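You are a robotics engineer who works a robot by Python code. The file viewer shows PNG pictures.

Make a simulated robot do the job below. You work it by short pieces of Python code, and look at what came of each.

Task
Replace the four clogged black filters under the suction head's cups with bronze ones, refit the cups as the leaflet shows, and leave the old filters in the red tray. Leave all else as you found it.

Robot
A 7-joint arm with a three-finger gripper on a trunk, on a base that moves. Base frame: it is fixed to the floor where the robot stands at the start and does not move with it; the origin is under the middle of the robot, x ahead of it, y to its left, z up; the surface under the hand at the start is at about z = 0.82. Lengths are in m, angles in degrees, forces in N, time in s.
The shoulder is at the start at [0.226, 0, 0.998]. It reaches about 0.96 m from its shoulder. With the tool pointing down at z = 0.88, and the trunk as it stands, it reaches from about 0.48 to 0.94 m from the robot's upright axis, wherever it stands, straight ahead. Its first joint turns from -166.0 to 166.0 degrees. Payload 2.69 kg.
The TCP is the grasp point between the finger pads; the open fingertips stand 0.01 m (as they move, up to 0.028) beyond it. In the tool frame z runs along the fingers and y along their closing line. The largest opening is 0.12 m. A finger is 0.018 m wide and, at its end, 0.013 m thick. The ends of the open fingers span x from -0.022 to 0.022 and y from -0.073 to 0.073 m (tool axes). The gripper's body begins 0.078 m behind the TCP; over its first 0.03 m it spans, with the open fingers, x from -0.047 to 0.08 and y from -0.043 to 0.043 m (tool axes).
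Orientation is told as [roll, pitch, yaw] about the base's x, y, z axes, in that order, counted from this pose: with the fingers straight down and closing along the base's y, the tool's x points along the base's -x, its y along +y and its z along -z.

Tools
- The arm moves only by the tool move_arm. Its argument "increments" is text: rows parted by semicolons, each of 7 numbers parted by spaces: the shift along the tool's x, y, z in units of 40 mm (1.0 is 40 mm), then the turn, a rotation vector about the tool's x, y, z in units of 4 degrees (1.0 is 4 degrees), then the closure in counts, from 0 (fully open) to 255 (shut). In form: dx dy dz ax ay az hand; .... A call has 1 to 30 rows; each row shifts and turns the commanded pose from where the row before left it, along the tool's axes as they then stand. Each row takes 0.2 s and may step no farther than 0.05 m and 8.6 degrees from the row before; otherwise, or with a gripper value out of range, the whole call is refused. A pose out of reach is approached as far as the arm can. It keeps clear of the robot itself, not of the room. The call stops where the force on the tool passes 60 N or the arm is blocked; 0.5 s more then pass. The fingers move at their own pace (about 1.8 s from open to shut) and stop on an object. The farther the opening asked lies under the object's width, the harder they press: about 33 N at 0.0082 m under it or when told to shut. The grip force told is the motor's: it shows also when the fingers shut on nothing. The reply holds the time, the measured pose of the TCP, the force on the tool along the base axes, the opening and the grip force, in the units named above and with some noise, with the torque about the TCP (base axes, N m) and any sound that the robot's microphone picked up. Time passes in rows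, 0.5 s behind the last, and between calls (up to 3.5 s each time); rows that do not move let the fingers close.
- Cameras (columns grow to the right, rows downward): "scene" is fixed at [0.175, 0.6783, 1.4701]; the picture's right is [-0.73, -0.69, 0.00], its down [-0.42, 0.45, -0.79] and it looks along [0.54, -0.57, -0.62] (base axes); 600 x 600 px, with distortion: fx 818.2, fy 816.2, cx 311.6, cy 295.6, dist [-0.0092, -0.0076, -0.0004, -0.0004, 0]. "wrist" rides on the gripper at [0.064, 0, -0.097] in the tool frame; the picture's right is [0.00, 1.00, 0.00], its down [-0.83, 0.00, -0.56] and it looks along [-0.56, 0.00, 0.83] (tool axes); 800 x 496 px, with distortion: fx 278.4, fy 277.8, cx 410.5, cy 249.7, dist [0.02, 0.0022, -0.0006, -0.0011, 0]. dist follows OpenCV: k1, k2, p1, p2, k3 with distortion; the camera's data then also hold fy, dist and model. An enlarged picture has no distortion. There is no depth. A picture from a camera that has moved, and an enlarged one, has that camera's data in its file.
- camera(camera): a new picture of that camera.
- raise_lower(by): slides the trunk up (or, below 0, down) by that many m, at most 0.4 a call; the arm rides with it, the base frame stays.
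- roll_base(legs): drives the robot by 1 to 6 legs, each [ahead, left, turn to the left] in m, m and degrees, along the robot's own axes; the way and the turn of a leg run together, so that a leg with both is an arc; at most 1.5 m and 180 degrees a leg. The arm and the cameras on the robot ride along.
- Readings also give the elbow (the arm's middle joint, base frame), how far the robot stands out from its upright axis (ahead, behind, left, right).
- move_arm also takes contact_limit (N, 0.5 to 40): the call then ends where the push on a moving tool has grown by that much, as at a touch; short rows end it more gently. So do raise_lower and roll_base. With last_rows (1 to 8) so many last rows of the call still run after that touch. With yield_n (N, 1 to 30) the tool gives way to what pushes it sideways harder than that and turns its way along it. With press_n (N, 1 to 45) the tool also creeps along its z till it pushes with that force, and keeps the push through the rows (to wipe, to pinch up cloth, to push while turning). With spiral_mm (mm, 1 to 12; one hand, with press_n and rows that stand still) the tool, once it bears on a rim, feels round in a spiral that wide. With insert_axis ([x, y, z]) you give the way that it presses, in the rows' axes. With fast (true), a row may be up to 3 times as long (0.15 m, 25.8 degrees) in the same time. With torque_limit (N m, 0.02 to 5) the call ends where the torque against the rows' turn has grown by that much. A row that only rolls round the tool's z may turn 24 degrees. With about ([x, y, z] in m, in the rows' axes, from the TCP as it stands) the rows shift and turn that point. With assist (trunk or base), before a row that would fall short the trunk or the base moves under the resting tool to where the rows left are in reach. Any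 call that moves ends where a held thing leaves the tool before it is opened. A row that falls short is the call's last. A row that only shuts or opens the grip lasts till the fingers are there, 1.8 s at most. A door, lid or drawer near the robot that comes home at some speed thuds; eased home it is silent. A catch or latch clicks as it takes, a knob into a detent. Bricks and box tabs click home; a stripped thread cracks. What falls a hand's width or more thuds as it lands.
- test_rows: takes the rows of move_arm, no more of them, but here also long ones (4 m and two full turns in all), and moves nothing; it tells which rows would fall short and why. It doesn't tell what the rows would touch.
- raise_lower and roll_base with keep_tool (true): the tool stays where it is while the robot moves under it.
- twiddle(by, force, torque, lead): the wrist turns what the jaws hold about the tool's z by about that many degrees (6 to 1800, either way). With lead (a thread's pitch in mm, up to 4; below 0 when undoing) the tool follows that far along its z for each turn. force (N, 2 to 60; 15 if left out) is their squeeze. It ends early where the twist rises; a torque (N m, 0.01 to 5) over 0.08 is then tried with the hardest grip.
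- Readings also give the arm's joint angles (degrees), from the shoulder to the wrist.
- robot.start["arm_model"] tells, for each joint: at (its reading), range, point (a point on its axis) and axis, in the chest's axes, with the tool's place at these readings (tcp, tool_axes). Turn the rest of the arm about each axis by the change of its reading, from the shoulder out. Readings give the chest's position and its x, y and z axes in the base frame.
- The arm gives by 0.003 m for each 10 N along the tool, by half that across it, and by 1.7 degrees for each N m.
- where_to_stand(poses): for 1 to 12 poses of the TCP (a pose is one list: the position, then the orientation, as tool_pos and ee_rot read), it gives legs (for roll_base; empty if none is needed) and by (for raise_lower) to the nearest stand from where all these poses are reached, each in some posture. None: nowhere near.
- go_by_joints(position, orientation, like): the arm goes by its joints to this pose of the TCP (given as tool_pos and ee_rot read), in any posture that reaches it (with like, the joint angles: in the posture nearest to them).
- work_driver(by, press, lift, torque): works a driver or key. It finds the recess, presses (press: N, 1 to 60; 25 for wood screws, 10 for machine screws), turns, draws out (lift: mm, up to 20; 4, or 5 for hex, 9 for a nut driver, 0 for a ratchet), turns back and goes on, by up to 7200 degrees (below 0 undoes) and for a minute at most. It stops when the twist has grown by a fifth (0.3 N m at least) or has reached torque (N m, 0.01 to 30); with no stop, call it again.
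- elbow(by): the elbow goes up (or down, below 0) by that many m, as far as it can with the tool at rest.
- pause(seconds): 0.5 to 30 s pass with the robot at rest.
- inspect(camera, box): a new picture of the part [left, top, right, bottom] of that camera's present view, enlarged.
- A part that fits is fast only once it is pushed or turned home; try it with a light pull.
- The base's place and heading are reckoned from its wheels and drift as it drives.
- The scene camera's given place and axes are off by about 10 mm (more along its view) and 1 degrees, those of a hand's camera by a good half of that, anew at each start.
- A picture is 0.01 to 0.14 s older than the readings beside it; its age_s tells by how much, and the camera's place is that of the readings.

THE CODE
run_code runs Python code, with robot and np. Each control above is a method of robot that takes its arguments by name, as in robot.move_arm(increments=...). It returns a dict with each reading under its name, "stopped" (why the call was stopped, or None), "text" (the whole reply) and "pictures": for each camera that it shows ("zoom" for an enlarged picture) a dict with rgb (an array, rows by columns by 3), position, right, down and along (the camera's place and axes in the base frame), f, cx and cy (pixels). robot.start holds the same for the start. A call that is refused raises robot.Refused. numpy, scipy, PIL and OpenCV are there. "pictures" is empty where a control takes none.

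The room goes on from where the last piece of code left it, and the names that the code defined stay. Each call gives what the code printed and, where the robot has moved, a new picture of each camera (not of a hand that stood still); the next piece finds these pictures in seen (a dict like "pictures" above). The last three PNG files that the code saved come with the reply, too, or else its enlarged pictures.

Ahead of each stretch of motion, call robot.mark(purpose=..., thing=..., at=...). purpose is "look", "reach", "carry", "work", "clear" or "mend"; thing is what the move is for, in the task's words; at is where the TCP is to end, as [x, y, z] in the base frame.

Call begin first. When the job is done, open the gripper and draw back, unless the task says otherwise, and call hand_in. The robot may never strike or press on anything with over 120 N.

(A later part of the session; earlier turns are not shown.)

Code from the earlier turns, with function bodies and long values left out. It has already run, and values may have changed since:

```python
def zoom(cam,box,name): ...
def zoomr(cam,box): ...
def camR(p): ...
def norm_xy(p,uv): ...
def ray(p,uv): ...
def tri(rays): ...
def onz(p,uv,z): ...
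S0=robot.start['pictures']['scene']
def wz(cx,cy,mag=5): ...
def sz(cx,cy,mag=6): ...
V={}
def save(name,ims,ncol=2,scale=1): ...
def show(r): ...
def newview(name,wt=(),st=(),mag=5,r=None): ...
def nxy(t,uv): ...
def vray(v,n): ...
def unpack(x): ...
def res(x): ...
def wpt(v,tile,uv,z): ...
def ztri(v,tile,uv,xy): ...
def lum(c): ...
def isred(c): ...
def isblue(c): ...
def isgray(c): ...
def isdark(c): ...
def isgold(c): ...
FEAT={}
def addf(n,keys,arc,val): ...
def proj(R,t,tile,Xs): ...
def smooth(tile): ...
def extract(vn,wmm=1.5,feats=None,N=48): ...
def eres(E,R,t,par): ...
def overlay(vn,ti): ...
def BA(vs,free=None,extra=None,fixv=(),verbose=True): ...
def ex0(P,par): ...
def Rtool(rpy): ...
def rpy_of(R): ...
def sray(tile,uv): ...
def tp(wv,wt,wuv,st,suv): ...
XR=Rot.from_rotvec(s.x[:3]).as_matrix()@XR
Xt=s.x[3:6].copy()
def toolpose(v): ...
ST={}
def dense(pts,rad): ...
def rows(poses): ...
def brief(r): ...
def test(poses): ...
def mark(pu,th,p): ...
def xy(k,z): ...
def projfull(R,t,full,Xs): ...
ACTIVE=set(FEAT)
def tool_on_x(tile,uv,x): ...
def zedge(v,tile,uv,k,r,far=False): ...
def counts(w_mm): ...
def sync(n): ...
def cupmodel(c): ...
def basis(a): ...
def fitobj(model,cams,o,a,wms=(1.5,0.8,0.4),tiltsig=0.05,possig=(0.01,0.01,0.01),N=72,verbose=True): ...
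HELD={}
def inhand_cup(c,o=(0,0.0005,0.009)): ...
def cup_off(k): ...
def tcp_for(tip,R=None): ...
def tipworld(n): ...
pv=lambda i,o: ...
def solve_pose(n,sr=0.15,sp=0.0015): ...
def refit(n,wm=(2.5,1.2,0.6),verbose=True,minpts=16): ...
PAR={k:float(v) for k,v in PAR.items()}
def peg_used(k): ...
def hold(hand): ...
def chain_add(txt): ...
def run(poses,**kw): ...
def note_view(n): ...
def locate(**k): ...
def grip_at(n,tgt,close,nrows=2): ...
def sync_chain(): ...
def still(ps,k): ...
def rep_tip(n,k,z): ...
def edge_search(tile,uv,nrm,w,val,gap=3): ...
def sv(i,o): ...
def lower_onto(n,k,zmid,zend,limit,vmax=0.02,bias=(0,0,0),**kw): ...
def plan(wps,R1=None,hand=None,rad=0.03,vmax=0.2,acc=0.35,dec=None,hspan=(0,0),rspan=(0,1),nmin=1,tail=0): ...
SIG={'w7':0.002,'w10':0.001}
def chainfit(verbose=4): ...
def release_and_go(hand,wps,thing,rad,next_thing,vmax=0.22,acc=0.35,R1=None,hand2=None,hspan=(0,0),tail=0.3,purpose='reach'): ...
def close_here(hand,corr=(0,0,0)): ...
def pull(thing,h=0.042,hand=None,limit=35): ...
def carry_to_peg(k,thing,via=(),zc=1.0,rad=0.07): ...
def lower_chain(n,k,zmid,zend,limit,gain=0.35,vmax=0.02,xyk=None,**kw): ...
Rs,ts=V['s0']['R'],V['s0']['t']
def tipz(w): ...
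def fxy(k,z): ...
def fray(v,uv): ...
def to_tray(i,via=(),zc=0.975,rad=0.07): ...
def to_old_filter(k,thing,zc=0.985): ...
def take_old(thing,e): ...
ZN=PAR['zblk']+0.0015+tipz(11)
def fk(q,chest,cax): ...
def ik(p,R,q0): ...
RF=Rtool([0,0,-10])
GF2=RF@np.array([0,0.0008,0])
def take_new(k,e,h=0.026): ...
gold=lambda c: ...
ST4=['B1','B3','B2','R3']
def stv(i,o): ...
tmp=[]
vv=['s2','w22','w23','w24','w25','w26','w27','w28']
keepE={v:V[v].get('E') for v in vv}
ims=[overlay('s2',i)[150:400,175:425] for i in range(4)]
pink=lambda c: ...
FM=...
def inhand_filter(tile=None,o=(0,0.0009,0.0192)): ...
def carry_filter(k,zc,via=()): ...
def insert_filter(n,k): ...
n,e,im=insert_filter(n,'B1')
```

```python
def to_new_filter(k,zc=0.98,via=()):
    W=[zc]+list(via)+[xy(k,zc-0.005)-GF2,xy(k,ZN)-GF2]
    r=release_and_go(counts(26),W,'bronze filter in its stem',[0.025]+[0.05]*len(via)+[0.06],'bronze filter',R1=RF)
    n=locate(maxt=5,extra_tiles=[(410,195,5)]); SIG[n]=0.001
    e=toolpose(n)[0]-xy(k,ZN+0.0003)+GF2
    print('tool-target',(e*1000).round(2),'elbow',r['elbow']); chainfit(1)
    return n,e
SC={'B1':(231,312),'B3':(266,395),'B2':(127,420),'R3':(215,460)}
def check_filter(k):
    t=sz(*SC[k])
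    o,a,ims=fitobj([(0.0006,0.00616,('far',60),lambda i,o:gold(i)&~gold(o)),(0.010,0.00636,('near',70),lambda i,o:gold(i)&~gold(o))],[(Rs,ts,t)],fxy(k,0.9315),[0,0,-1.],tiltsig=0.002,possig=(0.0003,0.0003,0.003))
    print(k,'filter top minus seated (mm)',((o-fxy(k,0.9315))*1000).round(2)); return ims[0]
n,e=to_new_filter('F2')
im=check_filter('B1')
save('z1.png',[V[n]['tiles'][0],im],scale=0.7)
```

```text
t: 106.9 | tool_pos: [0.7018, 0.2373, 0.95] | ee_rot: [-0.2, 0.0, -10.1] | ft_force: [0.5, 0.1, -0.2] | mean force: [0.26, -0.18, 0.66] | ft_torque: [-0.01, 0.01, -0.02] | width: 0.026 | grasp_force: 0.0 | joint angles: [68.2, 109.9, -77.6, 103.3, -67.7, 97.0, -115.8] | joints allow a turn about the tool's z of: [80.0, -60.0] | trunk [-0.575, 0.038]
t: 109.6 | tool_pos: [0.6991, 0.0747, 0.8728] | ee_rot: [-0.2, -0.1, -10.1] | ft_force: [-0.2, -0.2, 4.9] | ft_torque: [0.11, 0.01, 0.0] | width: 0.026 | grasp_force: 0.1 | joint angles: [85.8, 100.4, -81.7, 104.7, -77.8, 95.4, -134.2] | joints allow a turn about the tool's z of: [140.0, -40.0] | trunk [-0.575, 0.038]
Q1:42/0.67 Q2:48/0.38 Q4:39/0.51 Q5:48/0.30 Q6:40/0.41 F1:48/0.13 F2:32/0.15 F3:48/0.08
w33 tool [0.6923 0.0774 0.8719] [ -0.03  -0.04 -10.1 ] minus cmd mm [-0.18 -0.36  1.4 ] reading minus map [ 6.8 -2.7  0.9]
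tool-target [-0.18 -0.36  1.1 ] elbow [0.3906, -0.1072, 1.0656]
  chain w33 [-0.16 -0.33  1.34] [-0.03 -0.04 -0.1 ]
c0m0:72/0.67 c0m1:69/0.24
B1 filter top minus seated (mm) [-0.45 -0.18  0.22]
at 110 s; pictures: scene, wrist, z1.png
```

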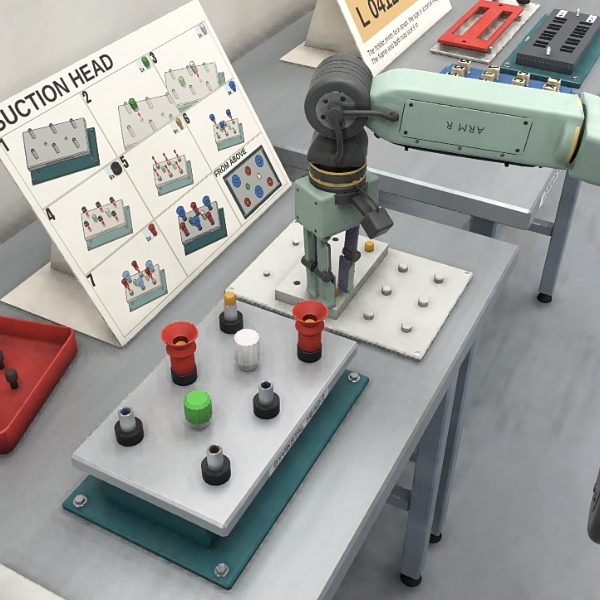

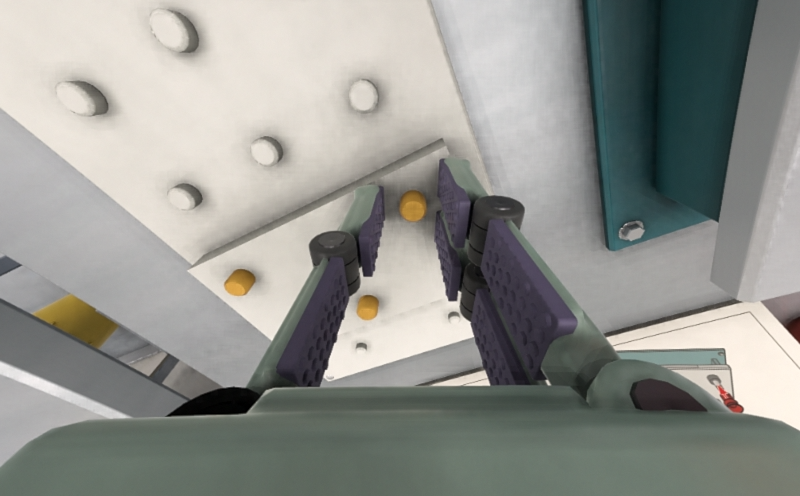

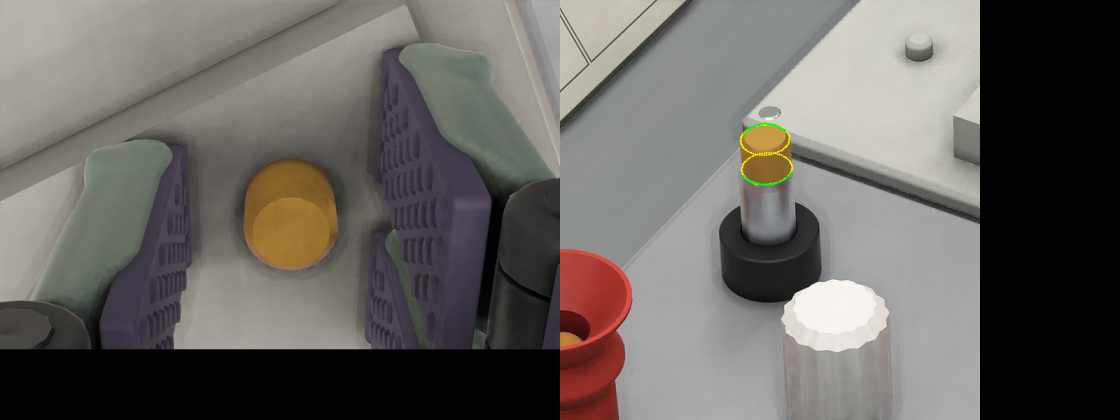

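```python
ZN=0.8724
def take_new(k,c,h=0.026):
    r=close_here(counts(4),corr=c)
    assert 0.009<r['width']<0.0125 and np.linalg.norm(r['ft_force'])<10
    ACTIVE.discard(k)
    addf('h'+k,(k+'x',k+'y','zblk','rblk'),('all',180),FEAT['h1']['val'])
    r=pull('bronze filter: lift out of its block',h=h,limit=20)
    assert not r['stopped'] and 0.009<r['width']<0.0125
    n=locate(maxt=5,extra_tiles=[(410,200,6)]); chainfit(1); ACTIVE.add('h'+k)
    im=inhand_filter(V[n]['tiles'][0],(0,0.0009,0.020)); return n,im
SIG[n]=0.003;SIG['w29']=0.003;SIG['w32']=0.003
n,im=take_new('F2',(0.0001,0.0002,0.0017))
save('z1.png',[im],scale=0.6)
```

```text
t: 110.9 | tool_pos: [0.699, 0.0744, 0.8703] | ee_rot: [0.0, 0.0, -10.2] | ft_force: [0.9, 0.0, -0.2] | ft_torque: [0.01, 0.0, 0.02] | width: 0.0109 | grasp_force: 19.3 | joint angles: [85.9, 100.3, -81.7, 104.7, -77.9, 95.3, -134.2] | joints allow a turn about the tool's z of: [140.0, -40.0] | trunk [-0.575, 0.038]
t: 112.9 | tool_pos: [0.6987, 0.0749, 0.8984] | ee_rot: [0.0, 0.0, -10.2] | ft_force: [-0.5, -0.5, -0.7] | ft_torque: [-0.01, -0.03, 0.0] | width: 0.0109 | grasp_force: 19.3 | joint angles: [85.5, 102.2, -79.4, 103.3, -75.6, 97.3, -134.5] | joints allow a turn about the tool's z of: [110.0, -40.0] | trunk [-0.575, 0.038]
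h1:48/0.16 h2:36/0.07 Q1:45/0.39 Q2:48/0.31 Q4:48/0.29 Q5:48/0.22 Q6:37/0.35 F1:48/0.11
w34 tool [0.6928 0.0779 0.8977] [  0.1   -0.03 -10.1 ] minus cmd mm [ 0.16 -0.08 -0.44] reading minus map [ 5.9 -3.   0.7]
  chain w34 [ 0.14 -0.09 -0.36] [ 0.08 -0.05 -0.1 ]
c0m0:72/0.18 c0m1:38/0.24 c0m2:72/0.10
top [ 0.08  0.87 18.7 ] tilt deg [-0.25  0.02] tip [-2.00e-02  8.80e-01  4.27e+01]
at 113 s; pictures: scene, wrist, z1.png
```

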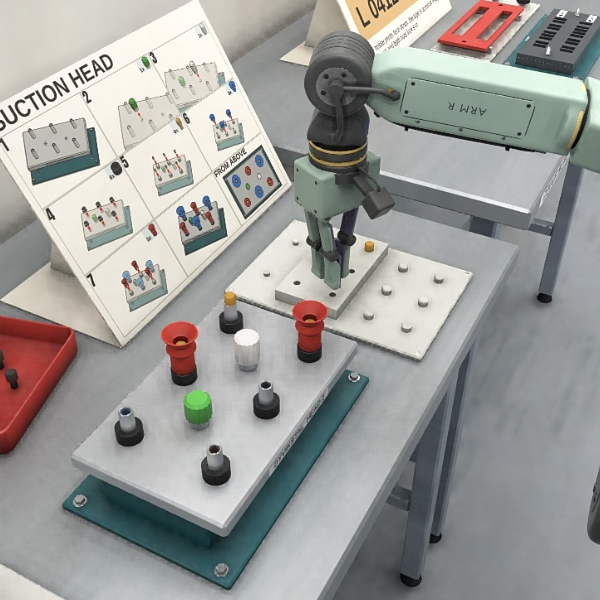

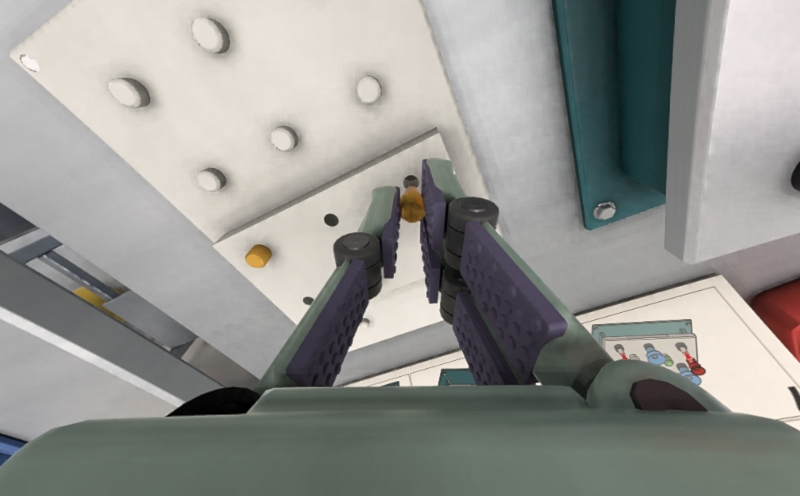

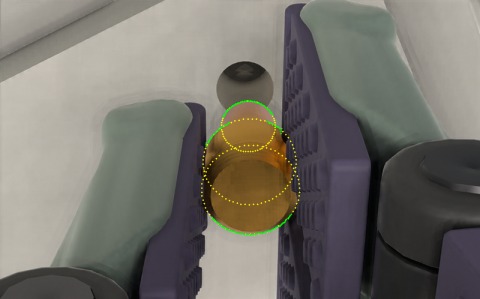

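```python
n,e,im=carry_filter('B3',1.005)
save('z1.png',[im,sz(266,380)],scale=0.6)
```

```text
t: 116.5 | tool_pos: [0.585, 0.2973, 0.9673] | ee_rot: [0.0, 0.0, -10.2] | ft_force: [-0.4, -0.8, 0.1] | ft_torque: [0.01, 0.02, 0.01] | width: 0.0109 | grasp_force: 18.9 | joint angles: [69.4, 110.4, -66.5, 121.6, -60.1, 97.8, -95.8] | joints allow a turn about the tool's z of: [40.0, -80.0] | trunk [-0.575, 0.038]
colR3:48/0.13 colB3:38/0.12 holeR2:37/0.08 rimR2:48/0.12 colR2:48/0.11 colB2:48/0.11 colB1:20/0.07 h1:48/0.11 h2:48/0.07 Q1:28/0.05 Q2:27/0.09 Q3:48/0.26 Q4:44/0.07 Q5:40/0.10 Q6:48/0.08 F1:48/0.07 F3:48/0.07 S3:38/0.11 hF4:48/0.10 hF2:48/0.13
w35 tool [0.5787 0.3005 0.9674] [  0.08  -0.   -10.07] minus cmd mm [-0.37  0.42 -0.25] reading minus map [ 6.3 -3.2 -0.1]
c0m0:50/0.14 c0m1:42/0.26 c0m2:72/0.15
top [ 0.11  0.88 18.61] tilt deg [-0.32  0.02] tip [-2.000e-02  8.900e-01  4.261e+01]
tip-target mm [-0.36  0.48  3.34] tilt [0.33 0.04]
  chain w35 [-0.37  0.41 -0.25] [ 0.07 -0.01 -0.07]
at 117 s; pictures: scene, wrist, z1.png
```

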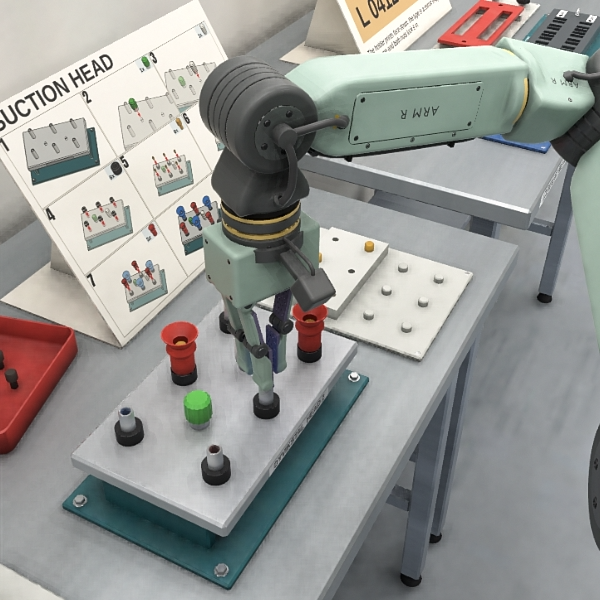

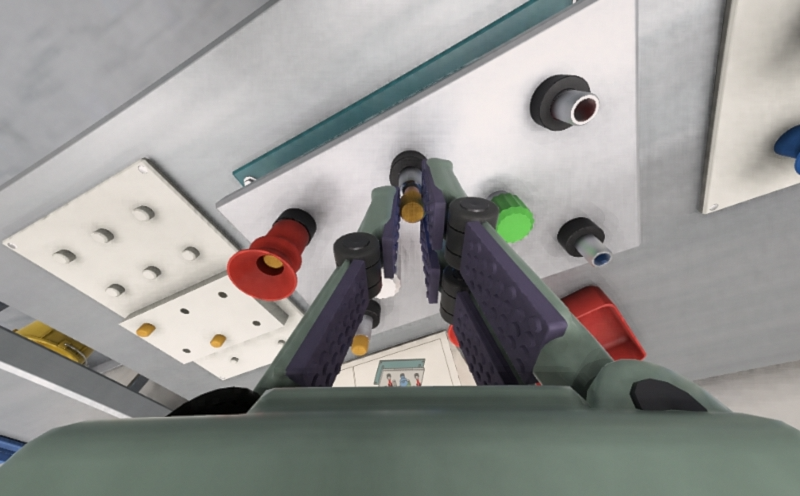

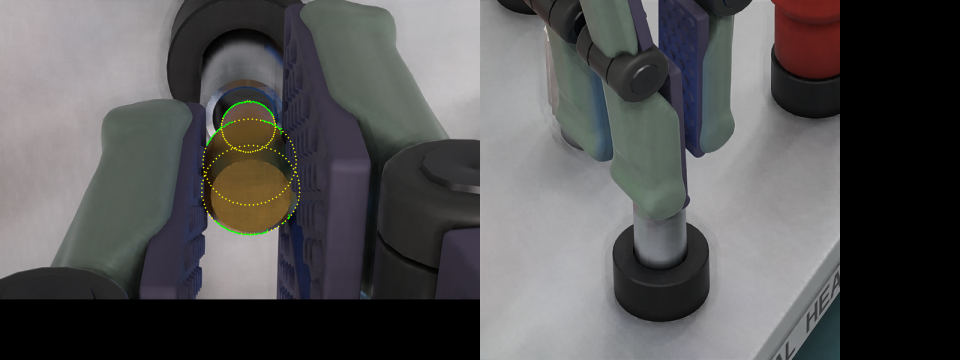

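```python
def insert_filter(n,k):
    r=lower_chain(n,'c'+k,0.9225,0.9073,5,gain=0.6,vmax=0.015)
    n=locate(maxt=5,extra_tiles=[(410,200,6)]); SIG[n]=0.003
    im=inhand_filter(V[n]['tiles'][0],HELD['o']); e=rep_tip(n,'c'+k,0.9075); chainfit(1)
    return n,e,im
n,e,im=insert_filter(n,'B3')
save('z1.png',[im],scale=0.5)
```

```text
t: 118.3 | tool_pos: [0.5853, 0.2987, 0.9517] | ee_rot: [0.0, 0.0, -10.2] | ft_force: [-0.2, 0.0, 3.1] | ft_torque: [-0.02, 0.01, 0.04] | width: 0.0109 | grasp_force: 18.8 | joint angles: [69.4, 109.3, -68.2, 123.1, -61.9, 96.5, -95.3] | joints allow a turn about the tool's z of: [40.0, -80.0] | trunk [-0.575, 0.038]
colB3:46/0.24 holeR2:37/0.11 rimR2:45/0.11 colR2:45/0.08 colB2:48/0.08 colB1:17/0.34 h1:48/0.08 h2:48/0.15 Q1:48/0.07 Q2:48/0.14 Q3:48/0.10 Q4:48/0.07 Q5:48/0.09 Q6:48/0.09 F1:48/0.09 F3:48/0.09 S3:39/0.16 hF4:48/0.08 hF2:32/0.07
w36 tool [0.579  0.3005 0.9508] [ 1.100e-01 -1.000e-02 -1.009e+01] minus cmd mm [-0.25  0.73  0.76] reading minus map [ 6.3 -1.8  0.9]
c0m0:61/0.16 c0m1:60/0.21
top [ 0.13  0.89 18.53] tilt deg [0.01 0.02] tip [ 0.13  0.9  42.53]
tip-target mm [-0.16  0.56  0.79] tilt [0.03 0.12]
  chain w36 [-0.25  0.73  0.77] [ 0.1  -0.03 -0.09]
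at 118 s; pictures: scene, wrist, z1.png
```

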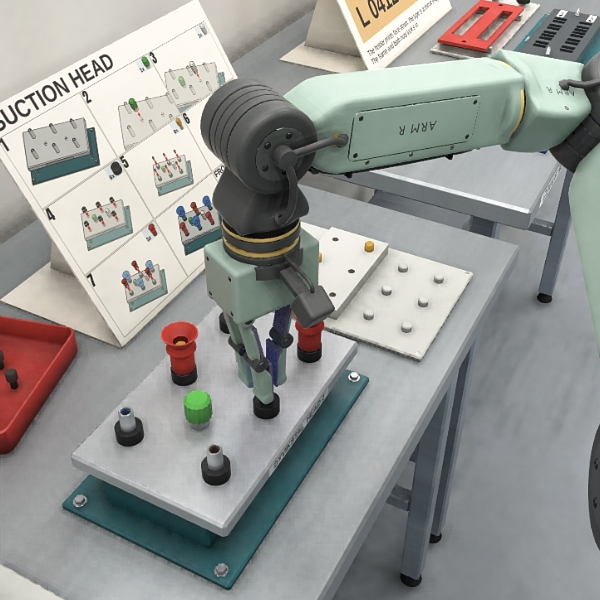

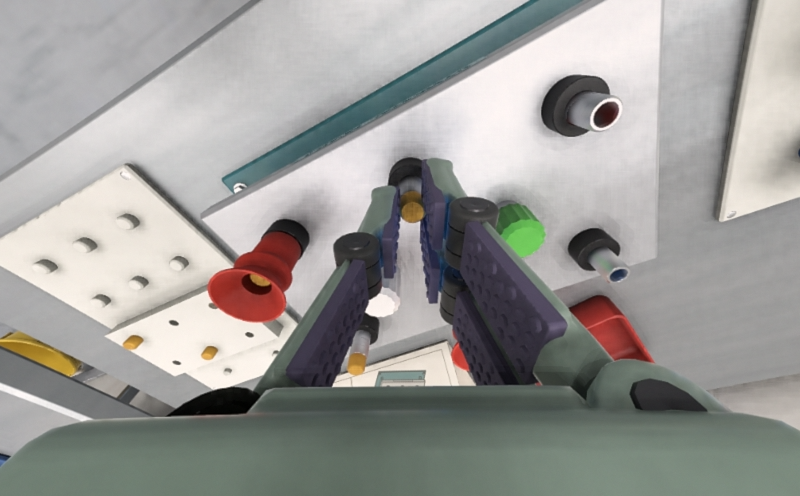

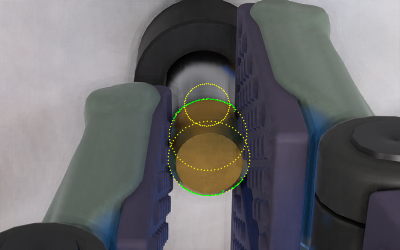

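```python
n,e=to_new_filter('F3',zc=0.997)
im=check_filter('B3')
save('z1.png',[V[n]['tiles'][0],im],scale=0.6)
```

```text
t: 119.1 | tool_pos: [0.5848, 0.2981, 0.9507] | ee_rot: [0.0, 0.0, -10.2] | ft_force: [0.2, 0.2, 0.0] | mean force: [0.06, -0.16, 1.05] | ft_torque: [-0.02, -0.01, 0.0] | width: 0.0256 | grasp_force: 0.1 | joint angles: [69.5, 109.2, -68.3, 123.2, -62.0, 96.4, -95.3] | joints allow a turn about the tool's z of: [40.0, -80.0] | trunk [-0.575, 0.038]
t: 122.8 | tool_pos: [0.7615, 0.0351, 0.8724] | ee_rot: [0.0, 0.0, -10.2] | ft_force: [-0.1, 0.2, -0.5] | ft_torque: [0.0, 0.0, 0.01] | width: 0.0256 | grasp_force: 0.1 | joint angles: [79.1, 97.3, -81.4, 88.4, -82.8, 98.7, -143.9] | joints allow a turn about the tool's z of: [290.0, -20.0] | trunk [-0.575, 0.038]
h1:48/0.38 F1:48/0.09 F3:31/0.12 hF4:48/0.22 hF2:48/0.43
w37 tool [0.7548 0.0379 0.8722] [  0.07  -0.04 -10.1 ] minus cmd mm [-0.85 -0.71 -0.2 ] reading minus map [ 6.7 -2.8  0.2]
tool-target [-0.85 -0.71 -0.5 ] elbow [0.426, -0.0878, 1.0477]
  chain w37 [-0.8  -0.68 -0.19] [ 0.06 -0.05 -0.1 ]
c0m0:72/0.40 c0m1:72/0.12
B3 filter top minus seated (mm) [ 0.25  0.29 -0.24]
at 123 s; pictures: scene, wrist, z1.png
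```

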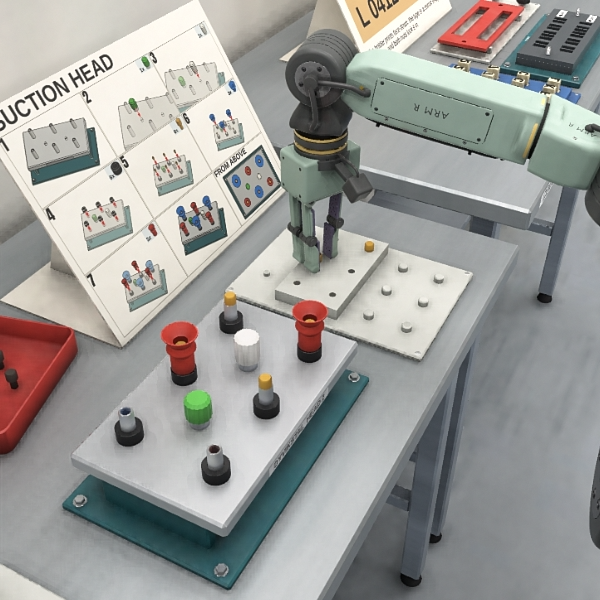

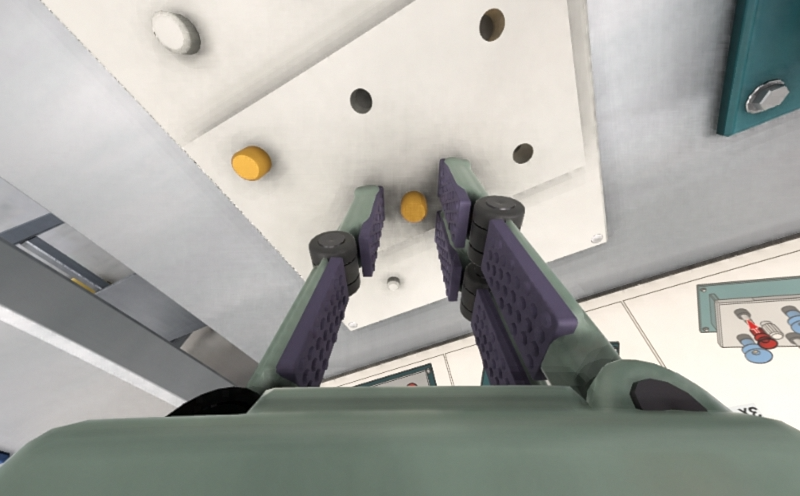

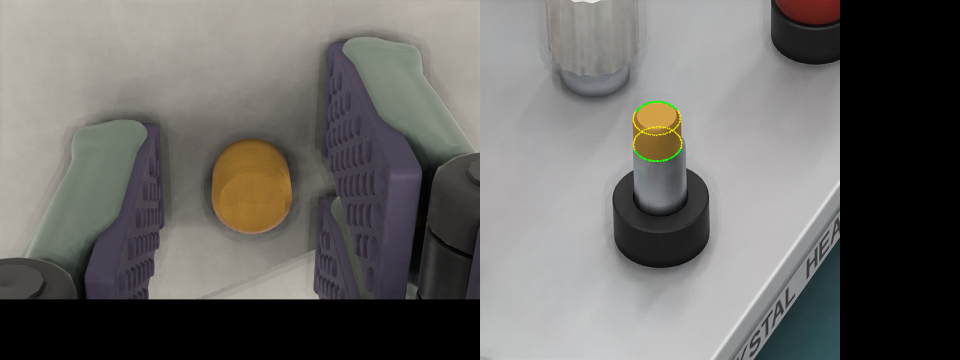

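```python
n,im0=take_new('F3',(0.0004,0.0003,0.0))
assert abs(HELD['o'][0])<0.0005 and np.degrees(np.hypot(*HELD['a'][:2]))<1.5
n,e,im=carry_filter('B2',1.005)
save('z1.png',[im0,im],scale=0.5)
```

```text
t: 124.2 | tool_pos: [0.7624, 0.0344, 0.8718] | ee_rot: [0.0, 0.0, -10.3] | ft_force: [0.8, 0.8, 0.8] | ft_torque: [-0.02, 0.0, -0.01] | width: 0.0112 | grasp_force: 19.5 | joint angles: [78.9, 97.4, -81.4, 88.2, -82.9, 98.7, -143.9] | joints allow a turn about the tool's z of: [290.0, -20.0] | trunk [-0.575, 0.038]
t: 126.2 | tool_pos: [0.762, 0.0374, 0.8987] | ee_rot: [0.0, -0.1, -10.3] | ft_force: [-0.2, -0.7, 0.0] | ft_torque: [0.01, 0.02, 0.02] | width: 0.0112 | grasp_force: 19.5 | joint angles: [78.5, 99.3, -79.7, 86.9, -81.2, 100.6, -144.2] | joints allow a turn about the tool's z of: [240.0, -20.0] | trunk [-0.575, 0.038]
h1:48/0.31 h2:48/0.15 Q4:48/0.35 F1:48/0.17 hF4:48/0.27 hF2:48/0.28
w38 tool [0.7557 0.0389 0.8977] [  0.08  -0.1  -10.14] minus cmd mm [-0.3   0.04 -0.67] reading minus map [ 6.3 -1.5  1. ]
  chain w38 [-0.25  0.04 -0.57] [ 0.05 -0.11 -0.12]
c0m0:69/0.10 c0m1:38/0.23 c0m2:72/0.09
top [ 0.11  0.85 19.9 ] tilt deg [-0.18 -0.03] tip [3.00e-02 8.40e-01 4.39e+01]
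t: 130.5 | tool_pos: [0.6521, 0.41, 0.9693] | ee_rot: [0.0, -0.1, -10.3] | ft_force: [1.3, -0.4, -0.1] | ft_torque: [-0.02, 0.02, -0.01] | width: 0.0108 | grasp_force: 19.3 | joint angles: [46.6, 111.6, -75.7, 103.1, -65.6, 98.1, -93.3] | joints allow a turn about the tool's z of: [270.0, -80.0] | trunk [-0.575, 0.038]
colB3:48/0.15 colR2:48/0.11 colB2:40/0.15 holeR1:35/0.09 rimR1:48/0.11 colR1:48/0.14 colB1:48/0.12 h1:48/0.10 h2:48/0.06 F1:41/0.09 S3:40/0.15 hF4:48/0.08 hF2:48/0.09 hF3:48/0.08
w39 tool [0.6461 0.413  0.9678] [  0.09  -0.08 -10.12] minus cmd mm [-0.57 -0.04 -1.08] reading minus map [ 6.  -3.   1.5]
c0m0:50/0.24 c0m1:41/0.25 c0m2:72/0.18
top [ 0.17  0.86 19.75] tilt deg [-0.29 -0.01] tip [4.000e-02 8.500e-01 4.375e+01]
tip-target mm [-0.51  0.05  2.58] tilt [0.38 0.02]
  chain w39 [-0.56 -0.03 -1.06] [ 0.08 -0.09 -0.12]
at 131 s; pictures: scene, wrist, z1.png
```

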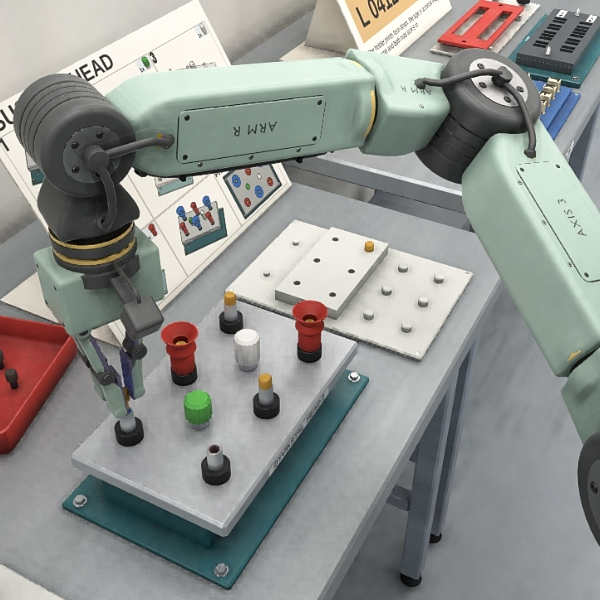

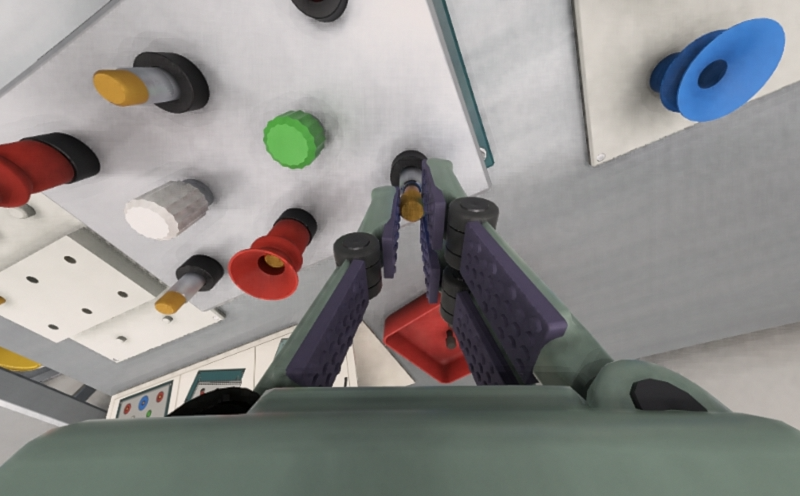

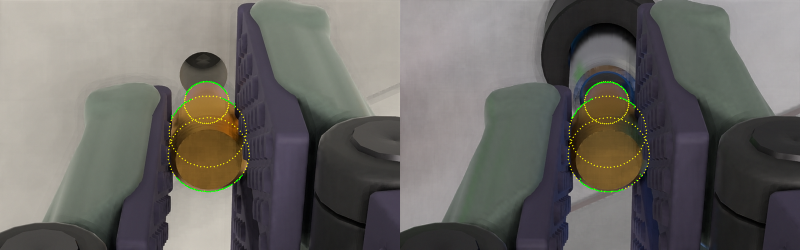

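```python
n,e,im0=insert_filter(n,'B2')
assert abs(e[2])<0.0012
n,e=to_new_filter('F1',zc=0.997)
im=check_filter('B2')
save('z1.png',[V[n]['tiles'][0],im],scale=0.6)
```

```text
t: 132.1 | tool_pos: [0.653, 0.4096, 0.9536] | ee_rot: [0.0, -0.1, -10.3] | ft_force: [-0.2, 0.9, 3.5] | ft_torque: [-0.01, 0.01, -0.02] | width: 0.0108 | grasp_force: 19.2 | joint angles: [46.7, 110.4, -77.0, 104.3, -66.9, 96.8, -93.0] | joints allow a turn about the tool's z of: [270.0, -80.0] | trunk [-0.575, 0.038]
colB3:36/0.12 colR2:48/0.13 colB2:31/0.11 holeR1:37/0.11 rimR1:42/0.14 colR1:46/0.18 colB1:33/0.07 h1:17/0.04 h2:48/0.06 S3:42/0.13 hF4:48/0.08 hF2:48/0.06 hF3:48/0.11
w40 tool [0.6469 0.4129 0.952 ] [  0.14  -0.11 -10.13] minus cmd mm [-0.06 -0.06  0.3 ] reading minus map [ 6.1 -3.3  1.6]
c0m0:60/0.23 c0m1:61/0.86
top [ 0.68  0.83 18.72] tilt deg [0.18 0.03] tip [ 0.76  0.84 42.72]
tip-target mm [-0.38  0.13  1.77] tilt [-0.04  0.18]
  chain w40 [-0.07 -0.06  0.3 ] [ 0.12 -0.13 -0.13]
Traceback (most recent call last):
  File "code69", line 3, in <module>
    assert abs(e[2])<0.0012
           ^^^^^^^^^^^^^^^^
AssertionError
at 132 s; pictures: scene, wrist, 462_zoom.png, 463_zoom.png, 464_zoom.png
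```

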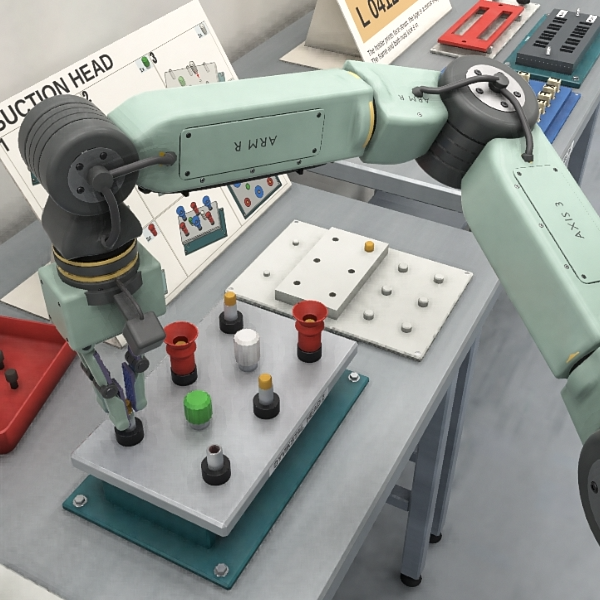

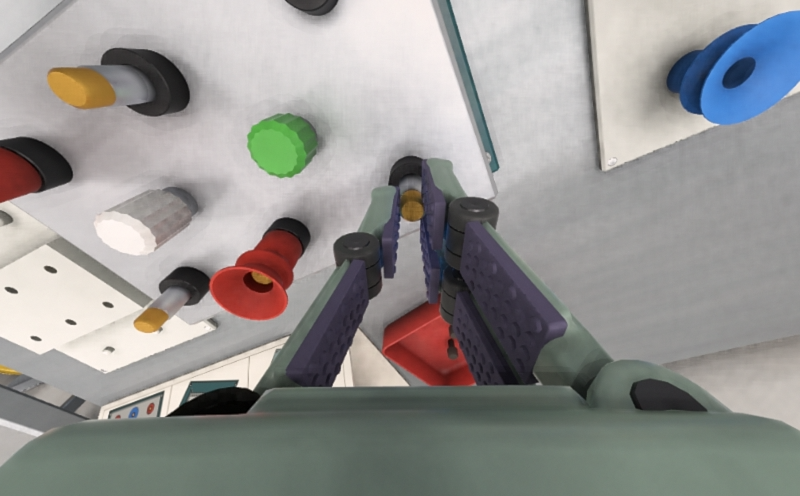

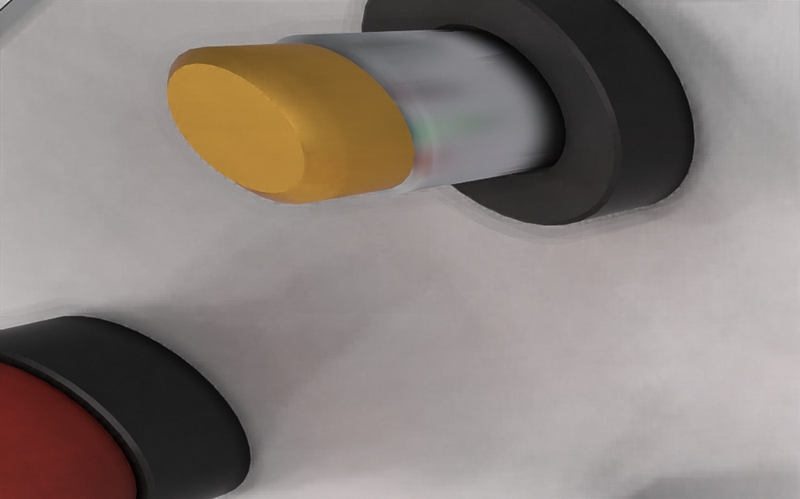

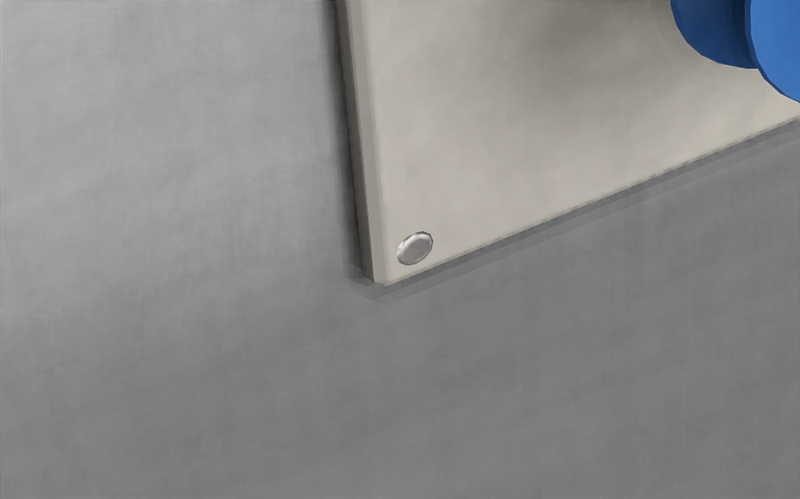

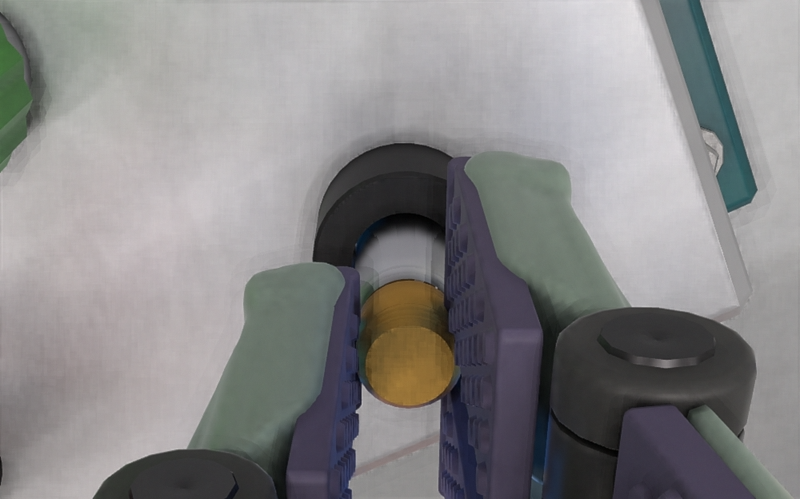

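```python
n,e=to_new_filter('F1',zc=0.997)
im=check_filter('B2')
save('z1.png',[V[n]['tiles'][0],im],scale=0.6)
```

```text
t: 132.9 | tool_pos: [0.6545, 0.4097, 0.9496] | ee_rot: [0.0, -0.1, -10.3] | ft_force: [-0.9, -0.5, -0.3] | mean force: [0.18, -0.2, 1.26] | ft_torque: [0.02, -0.01, -0.01] | width: 0.0262 | grasp_force: 0.0 | joint angles: [46.7, 110.3, -77.1, 104.5, -67.1, 96.6, -92.9] | joints allow a turn about the tool's z of: [270.0, -80.0] | trunk [-0.575, 0.038]
t: 137.2 | tool_pos: [0.7299, -0.0329, 0.8722] | ee_rot: [0.0, -0.1, -10.3] | ft_force: [0.5, 0.6, 0.7] | ft_torque: [0.02, 0.0, 0.01] | width: 0.0262 | grasp_force: 0.1 | joint angles: [87.4, 98.8, -82.7, 89.4, -81.3, 97.2, -151.2] | joints allow a turn about the tool's z of: [230.0, -20.0] | trunk [-0.575, 0.038]
h1:48/0.31 Q4:39/0.46 Q5:48/0.30 F1:31/0.25 hF4:48/0.21 hF2:48/0.36 hF3:48/0.17
w41 tool [ 0.723  -0.0284  0.872 ] [  0.04  -0.12 -10.17] minus cmd mm [ 0.22 -0.39 -0.37] reading minus map [ 6.9 -4.5  0.2]
tool-target [ 0.22 -0.39 -0.67] elbow [0.3797, -0.1096, 1.0554]
  chain w41 [ 0.23 -0.38 -0.36] [ 0.02 -0.12 -0.17]
c0m0:72/0.61 c0m1:71/0.29
B2 filter top minus seated (mm) [-0.08  0.11  0.46]
at 137 s; pictures: scene, wrist, z1.png
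```

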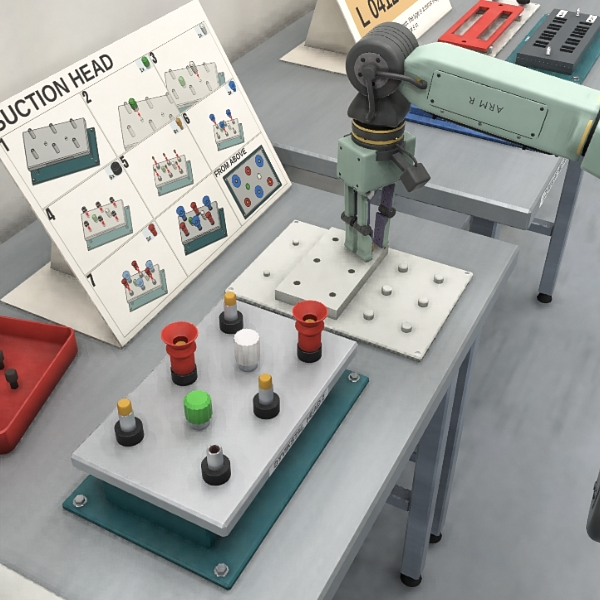

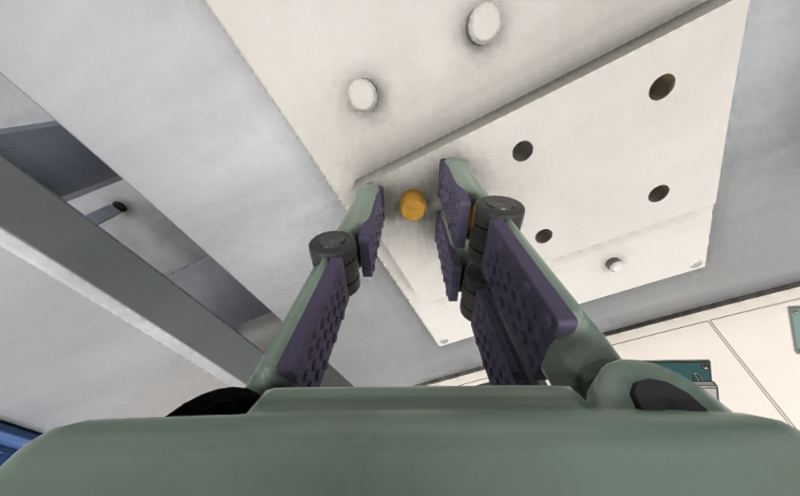

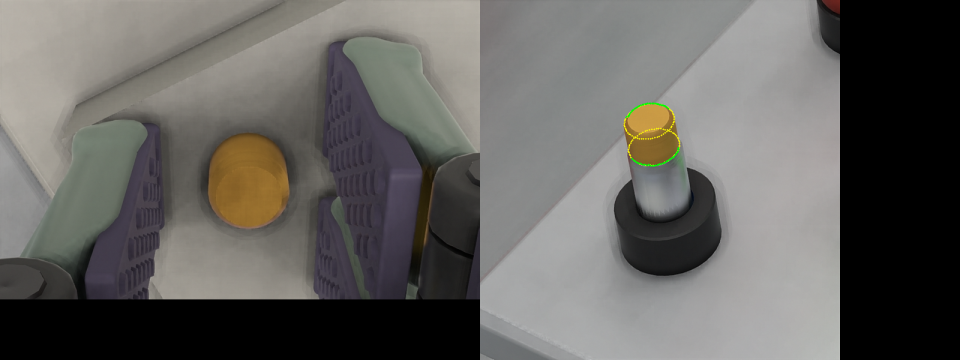

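```python
n,im0=take_new('F1',(0,0,0))
assert abs(HELD['o'][0])<0.0005 and np.degrees(np.hypot(*HELD['a'][:2]))<1.5
n,e,im=carry_filter('R3',1.005)
save('z1.png',[im0,im],scale=0.5)
```

```text
t: 138.2 | tool_pos: [0.7299, -0.0314, 0.872] | ee_rot: [0.0, -0.1, -10.3] | ft_force: [0.2, -0.1, 0.6] | mean force: [0.18, 0.04, 0.81] | ft_torque: [-0.01, -0.02, 0.03] | width: 0.0114 | grasp_force: 22.3 | joint angles: [87.4, 98.7, -82.7, 89.4, -81.3, 97.2, -151.2] | joints allow a turn about the tool's z of: [230.0, -20.0] | trunk [-0.575, 0.038]
t: 140.2 | tool_pos: [0.7287, -0.0302, 0.8988] | ee_rot: [0.0, -0.1, -10.3] | ft_force: [0.4, -0.3, 0.9] | ft_torque: [-0.02, 0.03, 0.0] | width: 0.0114 | grasp_force: 21.6 | joint angles: [87.1, 100.7, -80.9, 88.2, -79.5, 99.2, -151.5] | joints allow a turn about the tool's z of: [180.0, -20.0] | trunk [-0.575, 0.038]
h1:48/0.17 Q4:44/0.33 Q5:44/0.49 hF4:48/0.15 hF2:48/0.26 hF3:48/0.15
w42 tool [ 0.7221 -0.0279  0.8976] [  0.03  -0.12 -10.18] minus cmd mm [-0.6   0.16 -0.75] reading minus map [ 6.6 -2.3  1.2]
  chain w42 [-0.5   0.16 -0.63] [-0.   -0.12 -0.17]
c0m0:69/0.18 c0m1:38/0.19 c0m2:72/0.09
top [ 0.12  0.84 18.97] tilt deg [-0.18 -0.04] tip [ 0.05  0.82 42.97]
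t: 144.8 | tool_pos: [0.56, 0.3823, 0.967] | ee_rot: [0.0, -0.1, -10.3] | ft_force: [-0.9, -0.3, 1.0] | ft_torque: [0.01, 0.0, 0.0] | width: 0.0108 | grasp_force: 21.1 | joint angles: [55.8, 113.2, -68.4, 120.6, -59.2, 95.2, -83.5] | joints allow a turn about the tool's z of: [260.0, -90.0] | trunk [-0.575, 0.038]
colR3:40/0.10 colB3:48/0.08 holeR2:22/0.13 rimR2:48/0.14 colR2:41/0.12 holeR1:27/0.14 rimR1:38/0.16 colR1:20/0.14 h2:48/0.14 Q1:19/0.23 Q2:19/0.15 Q4:47/0.14 Q5:22/0.10 Q6:42/0.13 S3:37/0.13 hF4:48/0.09 hF3:48/0.16 hF1:48/0.14
w43 tool [0.5538 0.3865 0.9671] [  0.15  -0.12 -10.15] minus cmd mm [-0.61 -0.18 -0.84] reading minus map [ 6.2 -4.2 -0.1]
c0m0:62/0.11 c0m1:42/0.21 c0m2:24/0.14
top [ 0.15  0.86 18.8 ] tilt deg [-0.1   0.03] tip [ 0.1   0.87 42.8 ]
tip-target mm [-0.54 -0.02  2.83] tilt [0.26 0.14]
  chain w43 [-0.6  -0.18 -0.82] [ 0.13 -0.14 -0.15]
at 145 s; pictures: scene, wrist, z1.png
```

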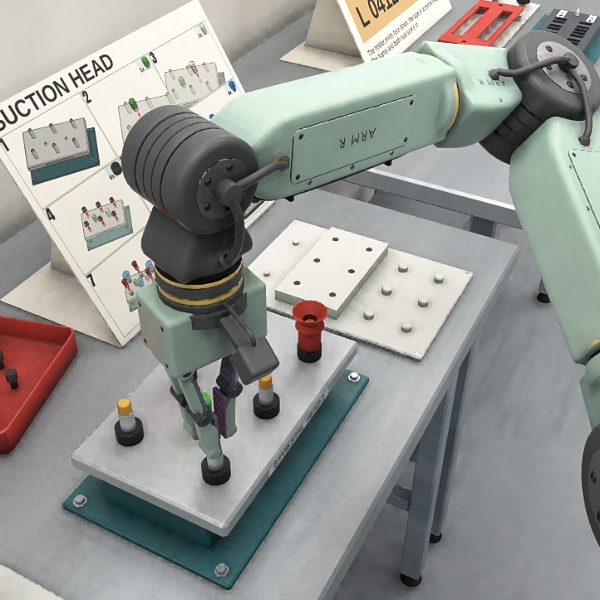

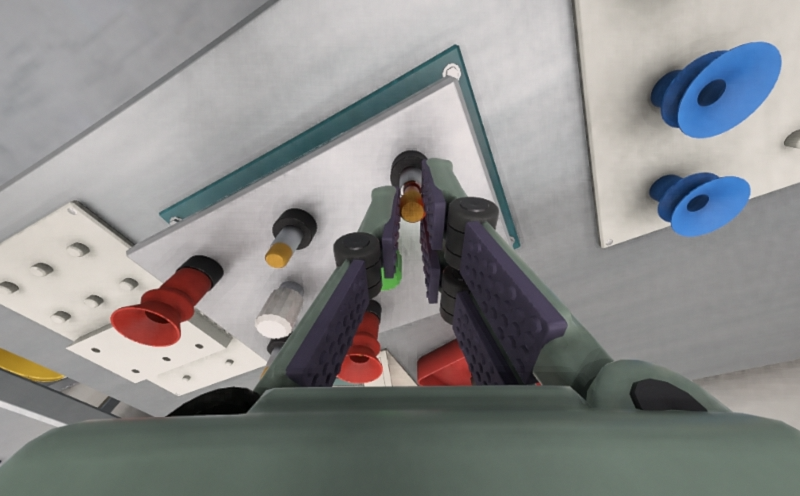

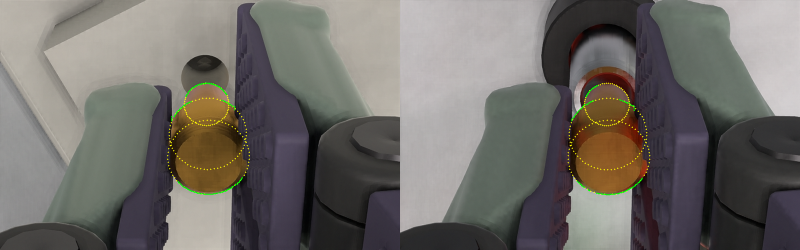

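```python
keep=dict(HELD)
n,e,im0=insert_filter(n,'R3')
print('by earlier in-hand fit',((toolpose(n)[0]+toolpose(n)[1]@keep['tip']-fxy('R3',0.9075))*1000).round(2))
def wtile_at(n,P,mag):
    uv=projfull(V[n]['R'],V[n]['t'],V[n]['full'],P)[0][0]; return wz(uv[0],uv[1],mag),uv
CP={}
ims=[]
for k in('P3','P5'):
    t,uv=wtile_at(n,xy(k,0.855),4)
    o,a,im=fitobj(cupmodel('B'),[(V[n]['R'],V[n]['t'],t)],xy(k,0.8705),[0,0,-1.],tiltsig=0.005,possig=(0.002,0.002,0.0002)); ims+=im
    print(k,((o-xy(k,0.8705))*1000).round(2),np.degrees(a[:2]).round(2)); CP[k]=o
save('z1.png',ims,scale=0.5)
```

```text
t: 146.6 | tool_pos: [0.5613, 0.3844, 0.9525] | ee_rot: [0.1, -0.1, -10.3] | ft_force: [-0.2, -0.6, 4.0] | ft_torque: [-0.04, 0.01, -0.03] | width: 0.0108 | grasp_force: 21.1 | joint angles: [55.6, 112.2, -70.1, 121.9, -60.9, 93.8, -83.0] | joints allow a turn about the tool's z of: [260.0, -90.0] | trunk [-0.575, 0.038]
colB3:48/0.05 holeR2:16/0.08 rimR2:48/0.10 colR2:48/0.08 holeR1:21/0.09 colR1:25/0.17 h2:48/0.10 Q1:20/0.06 Q2:47/0.10 Q3:47/0.10 Q4:48/0.10 Q5:48/0.09 Q6:48/0.09 S3:37/0.09 hF4:48/0.11 hF3:48/0.12 hF1:48/0.11
w44 tool [0.5544 0.3871 0.9511] [  0.15  -0.15 -10.14] minus cmd mm [-0.39  0.42  0.48] reading minus map [ 6.9 -2.7  1.4]
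c0m0:66/0.12 c0m1:62/0.27
top [ 0.2   0.87 18.67] tilt deg [ 0.02 -0.02] tip [ 0.21  0.86 42.67]
tip-target mm [-0.07  0.56  0.91] tilt [0.15 0.1 ]
  chain w44 [-0.39  0.41  0.49] [ 0.12 -0.17 -0.14]
by earlier in-hand fit [0.04 0.56 0.78]
c0m0:47/0.15 c0m1:72/0.06 c0m2:45/0.12 c0m3:72/0.25
P3 [ 0.6   0.19 -0.1 ] [-0.01  0.04]
c0m0:72/0.09 c0m1:72/0.08 c0m2:44/0.15 c0m3:72/0.34
P5 [ 0.3  -0.37  0.02] [-0.02 -0.01]
at 147 s; pictures: scene, wrist, z1.png
```

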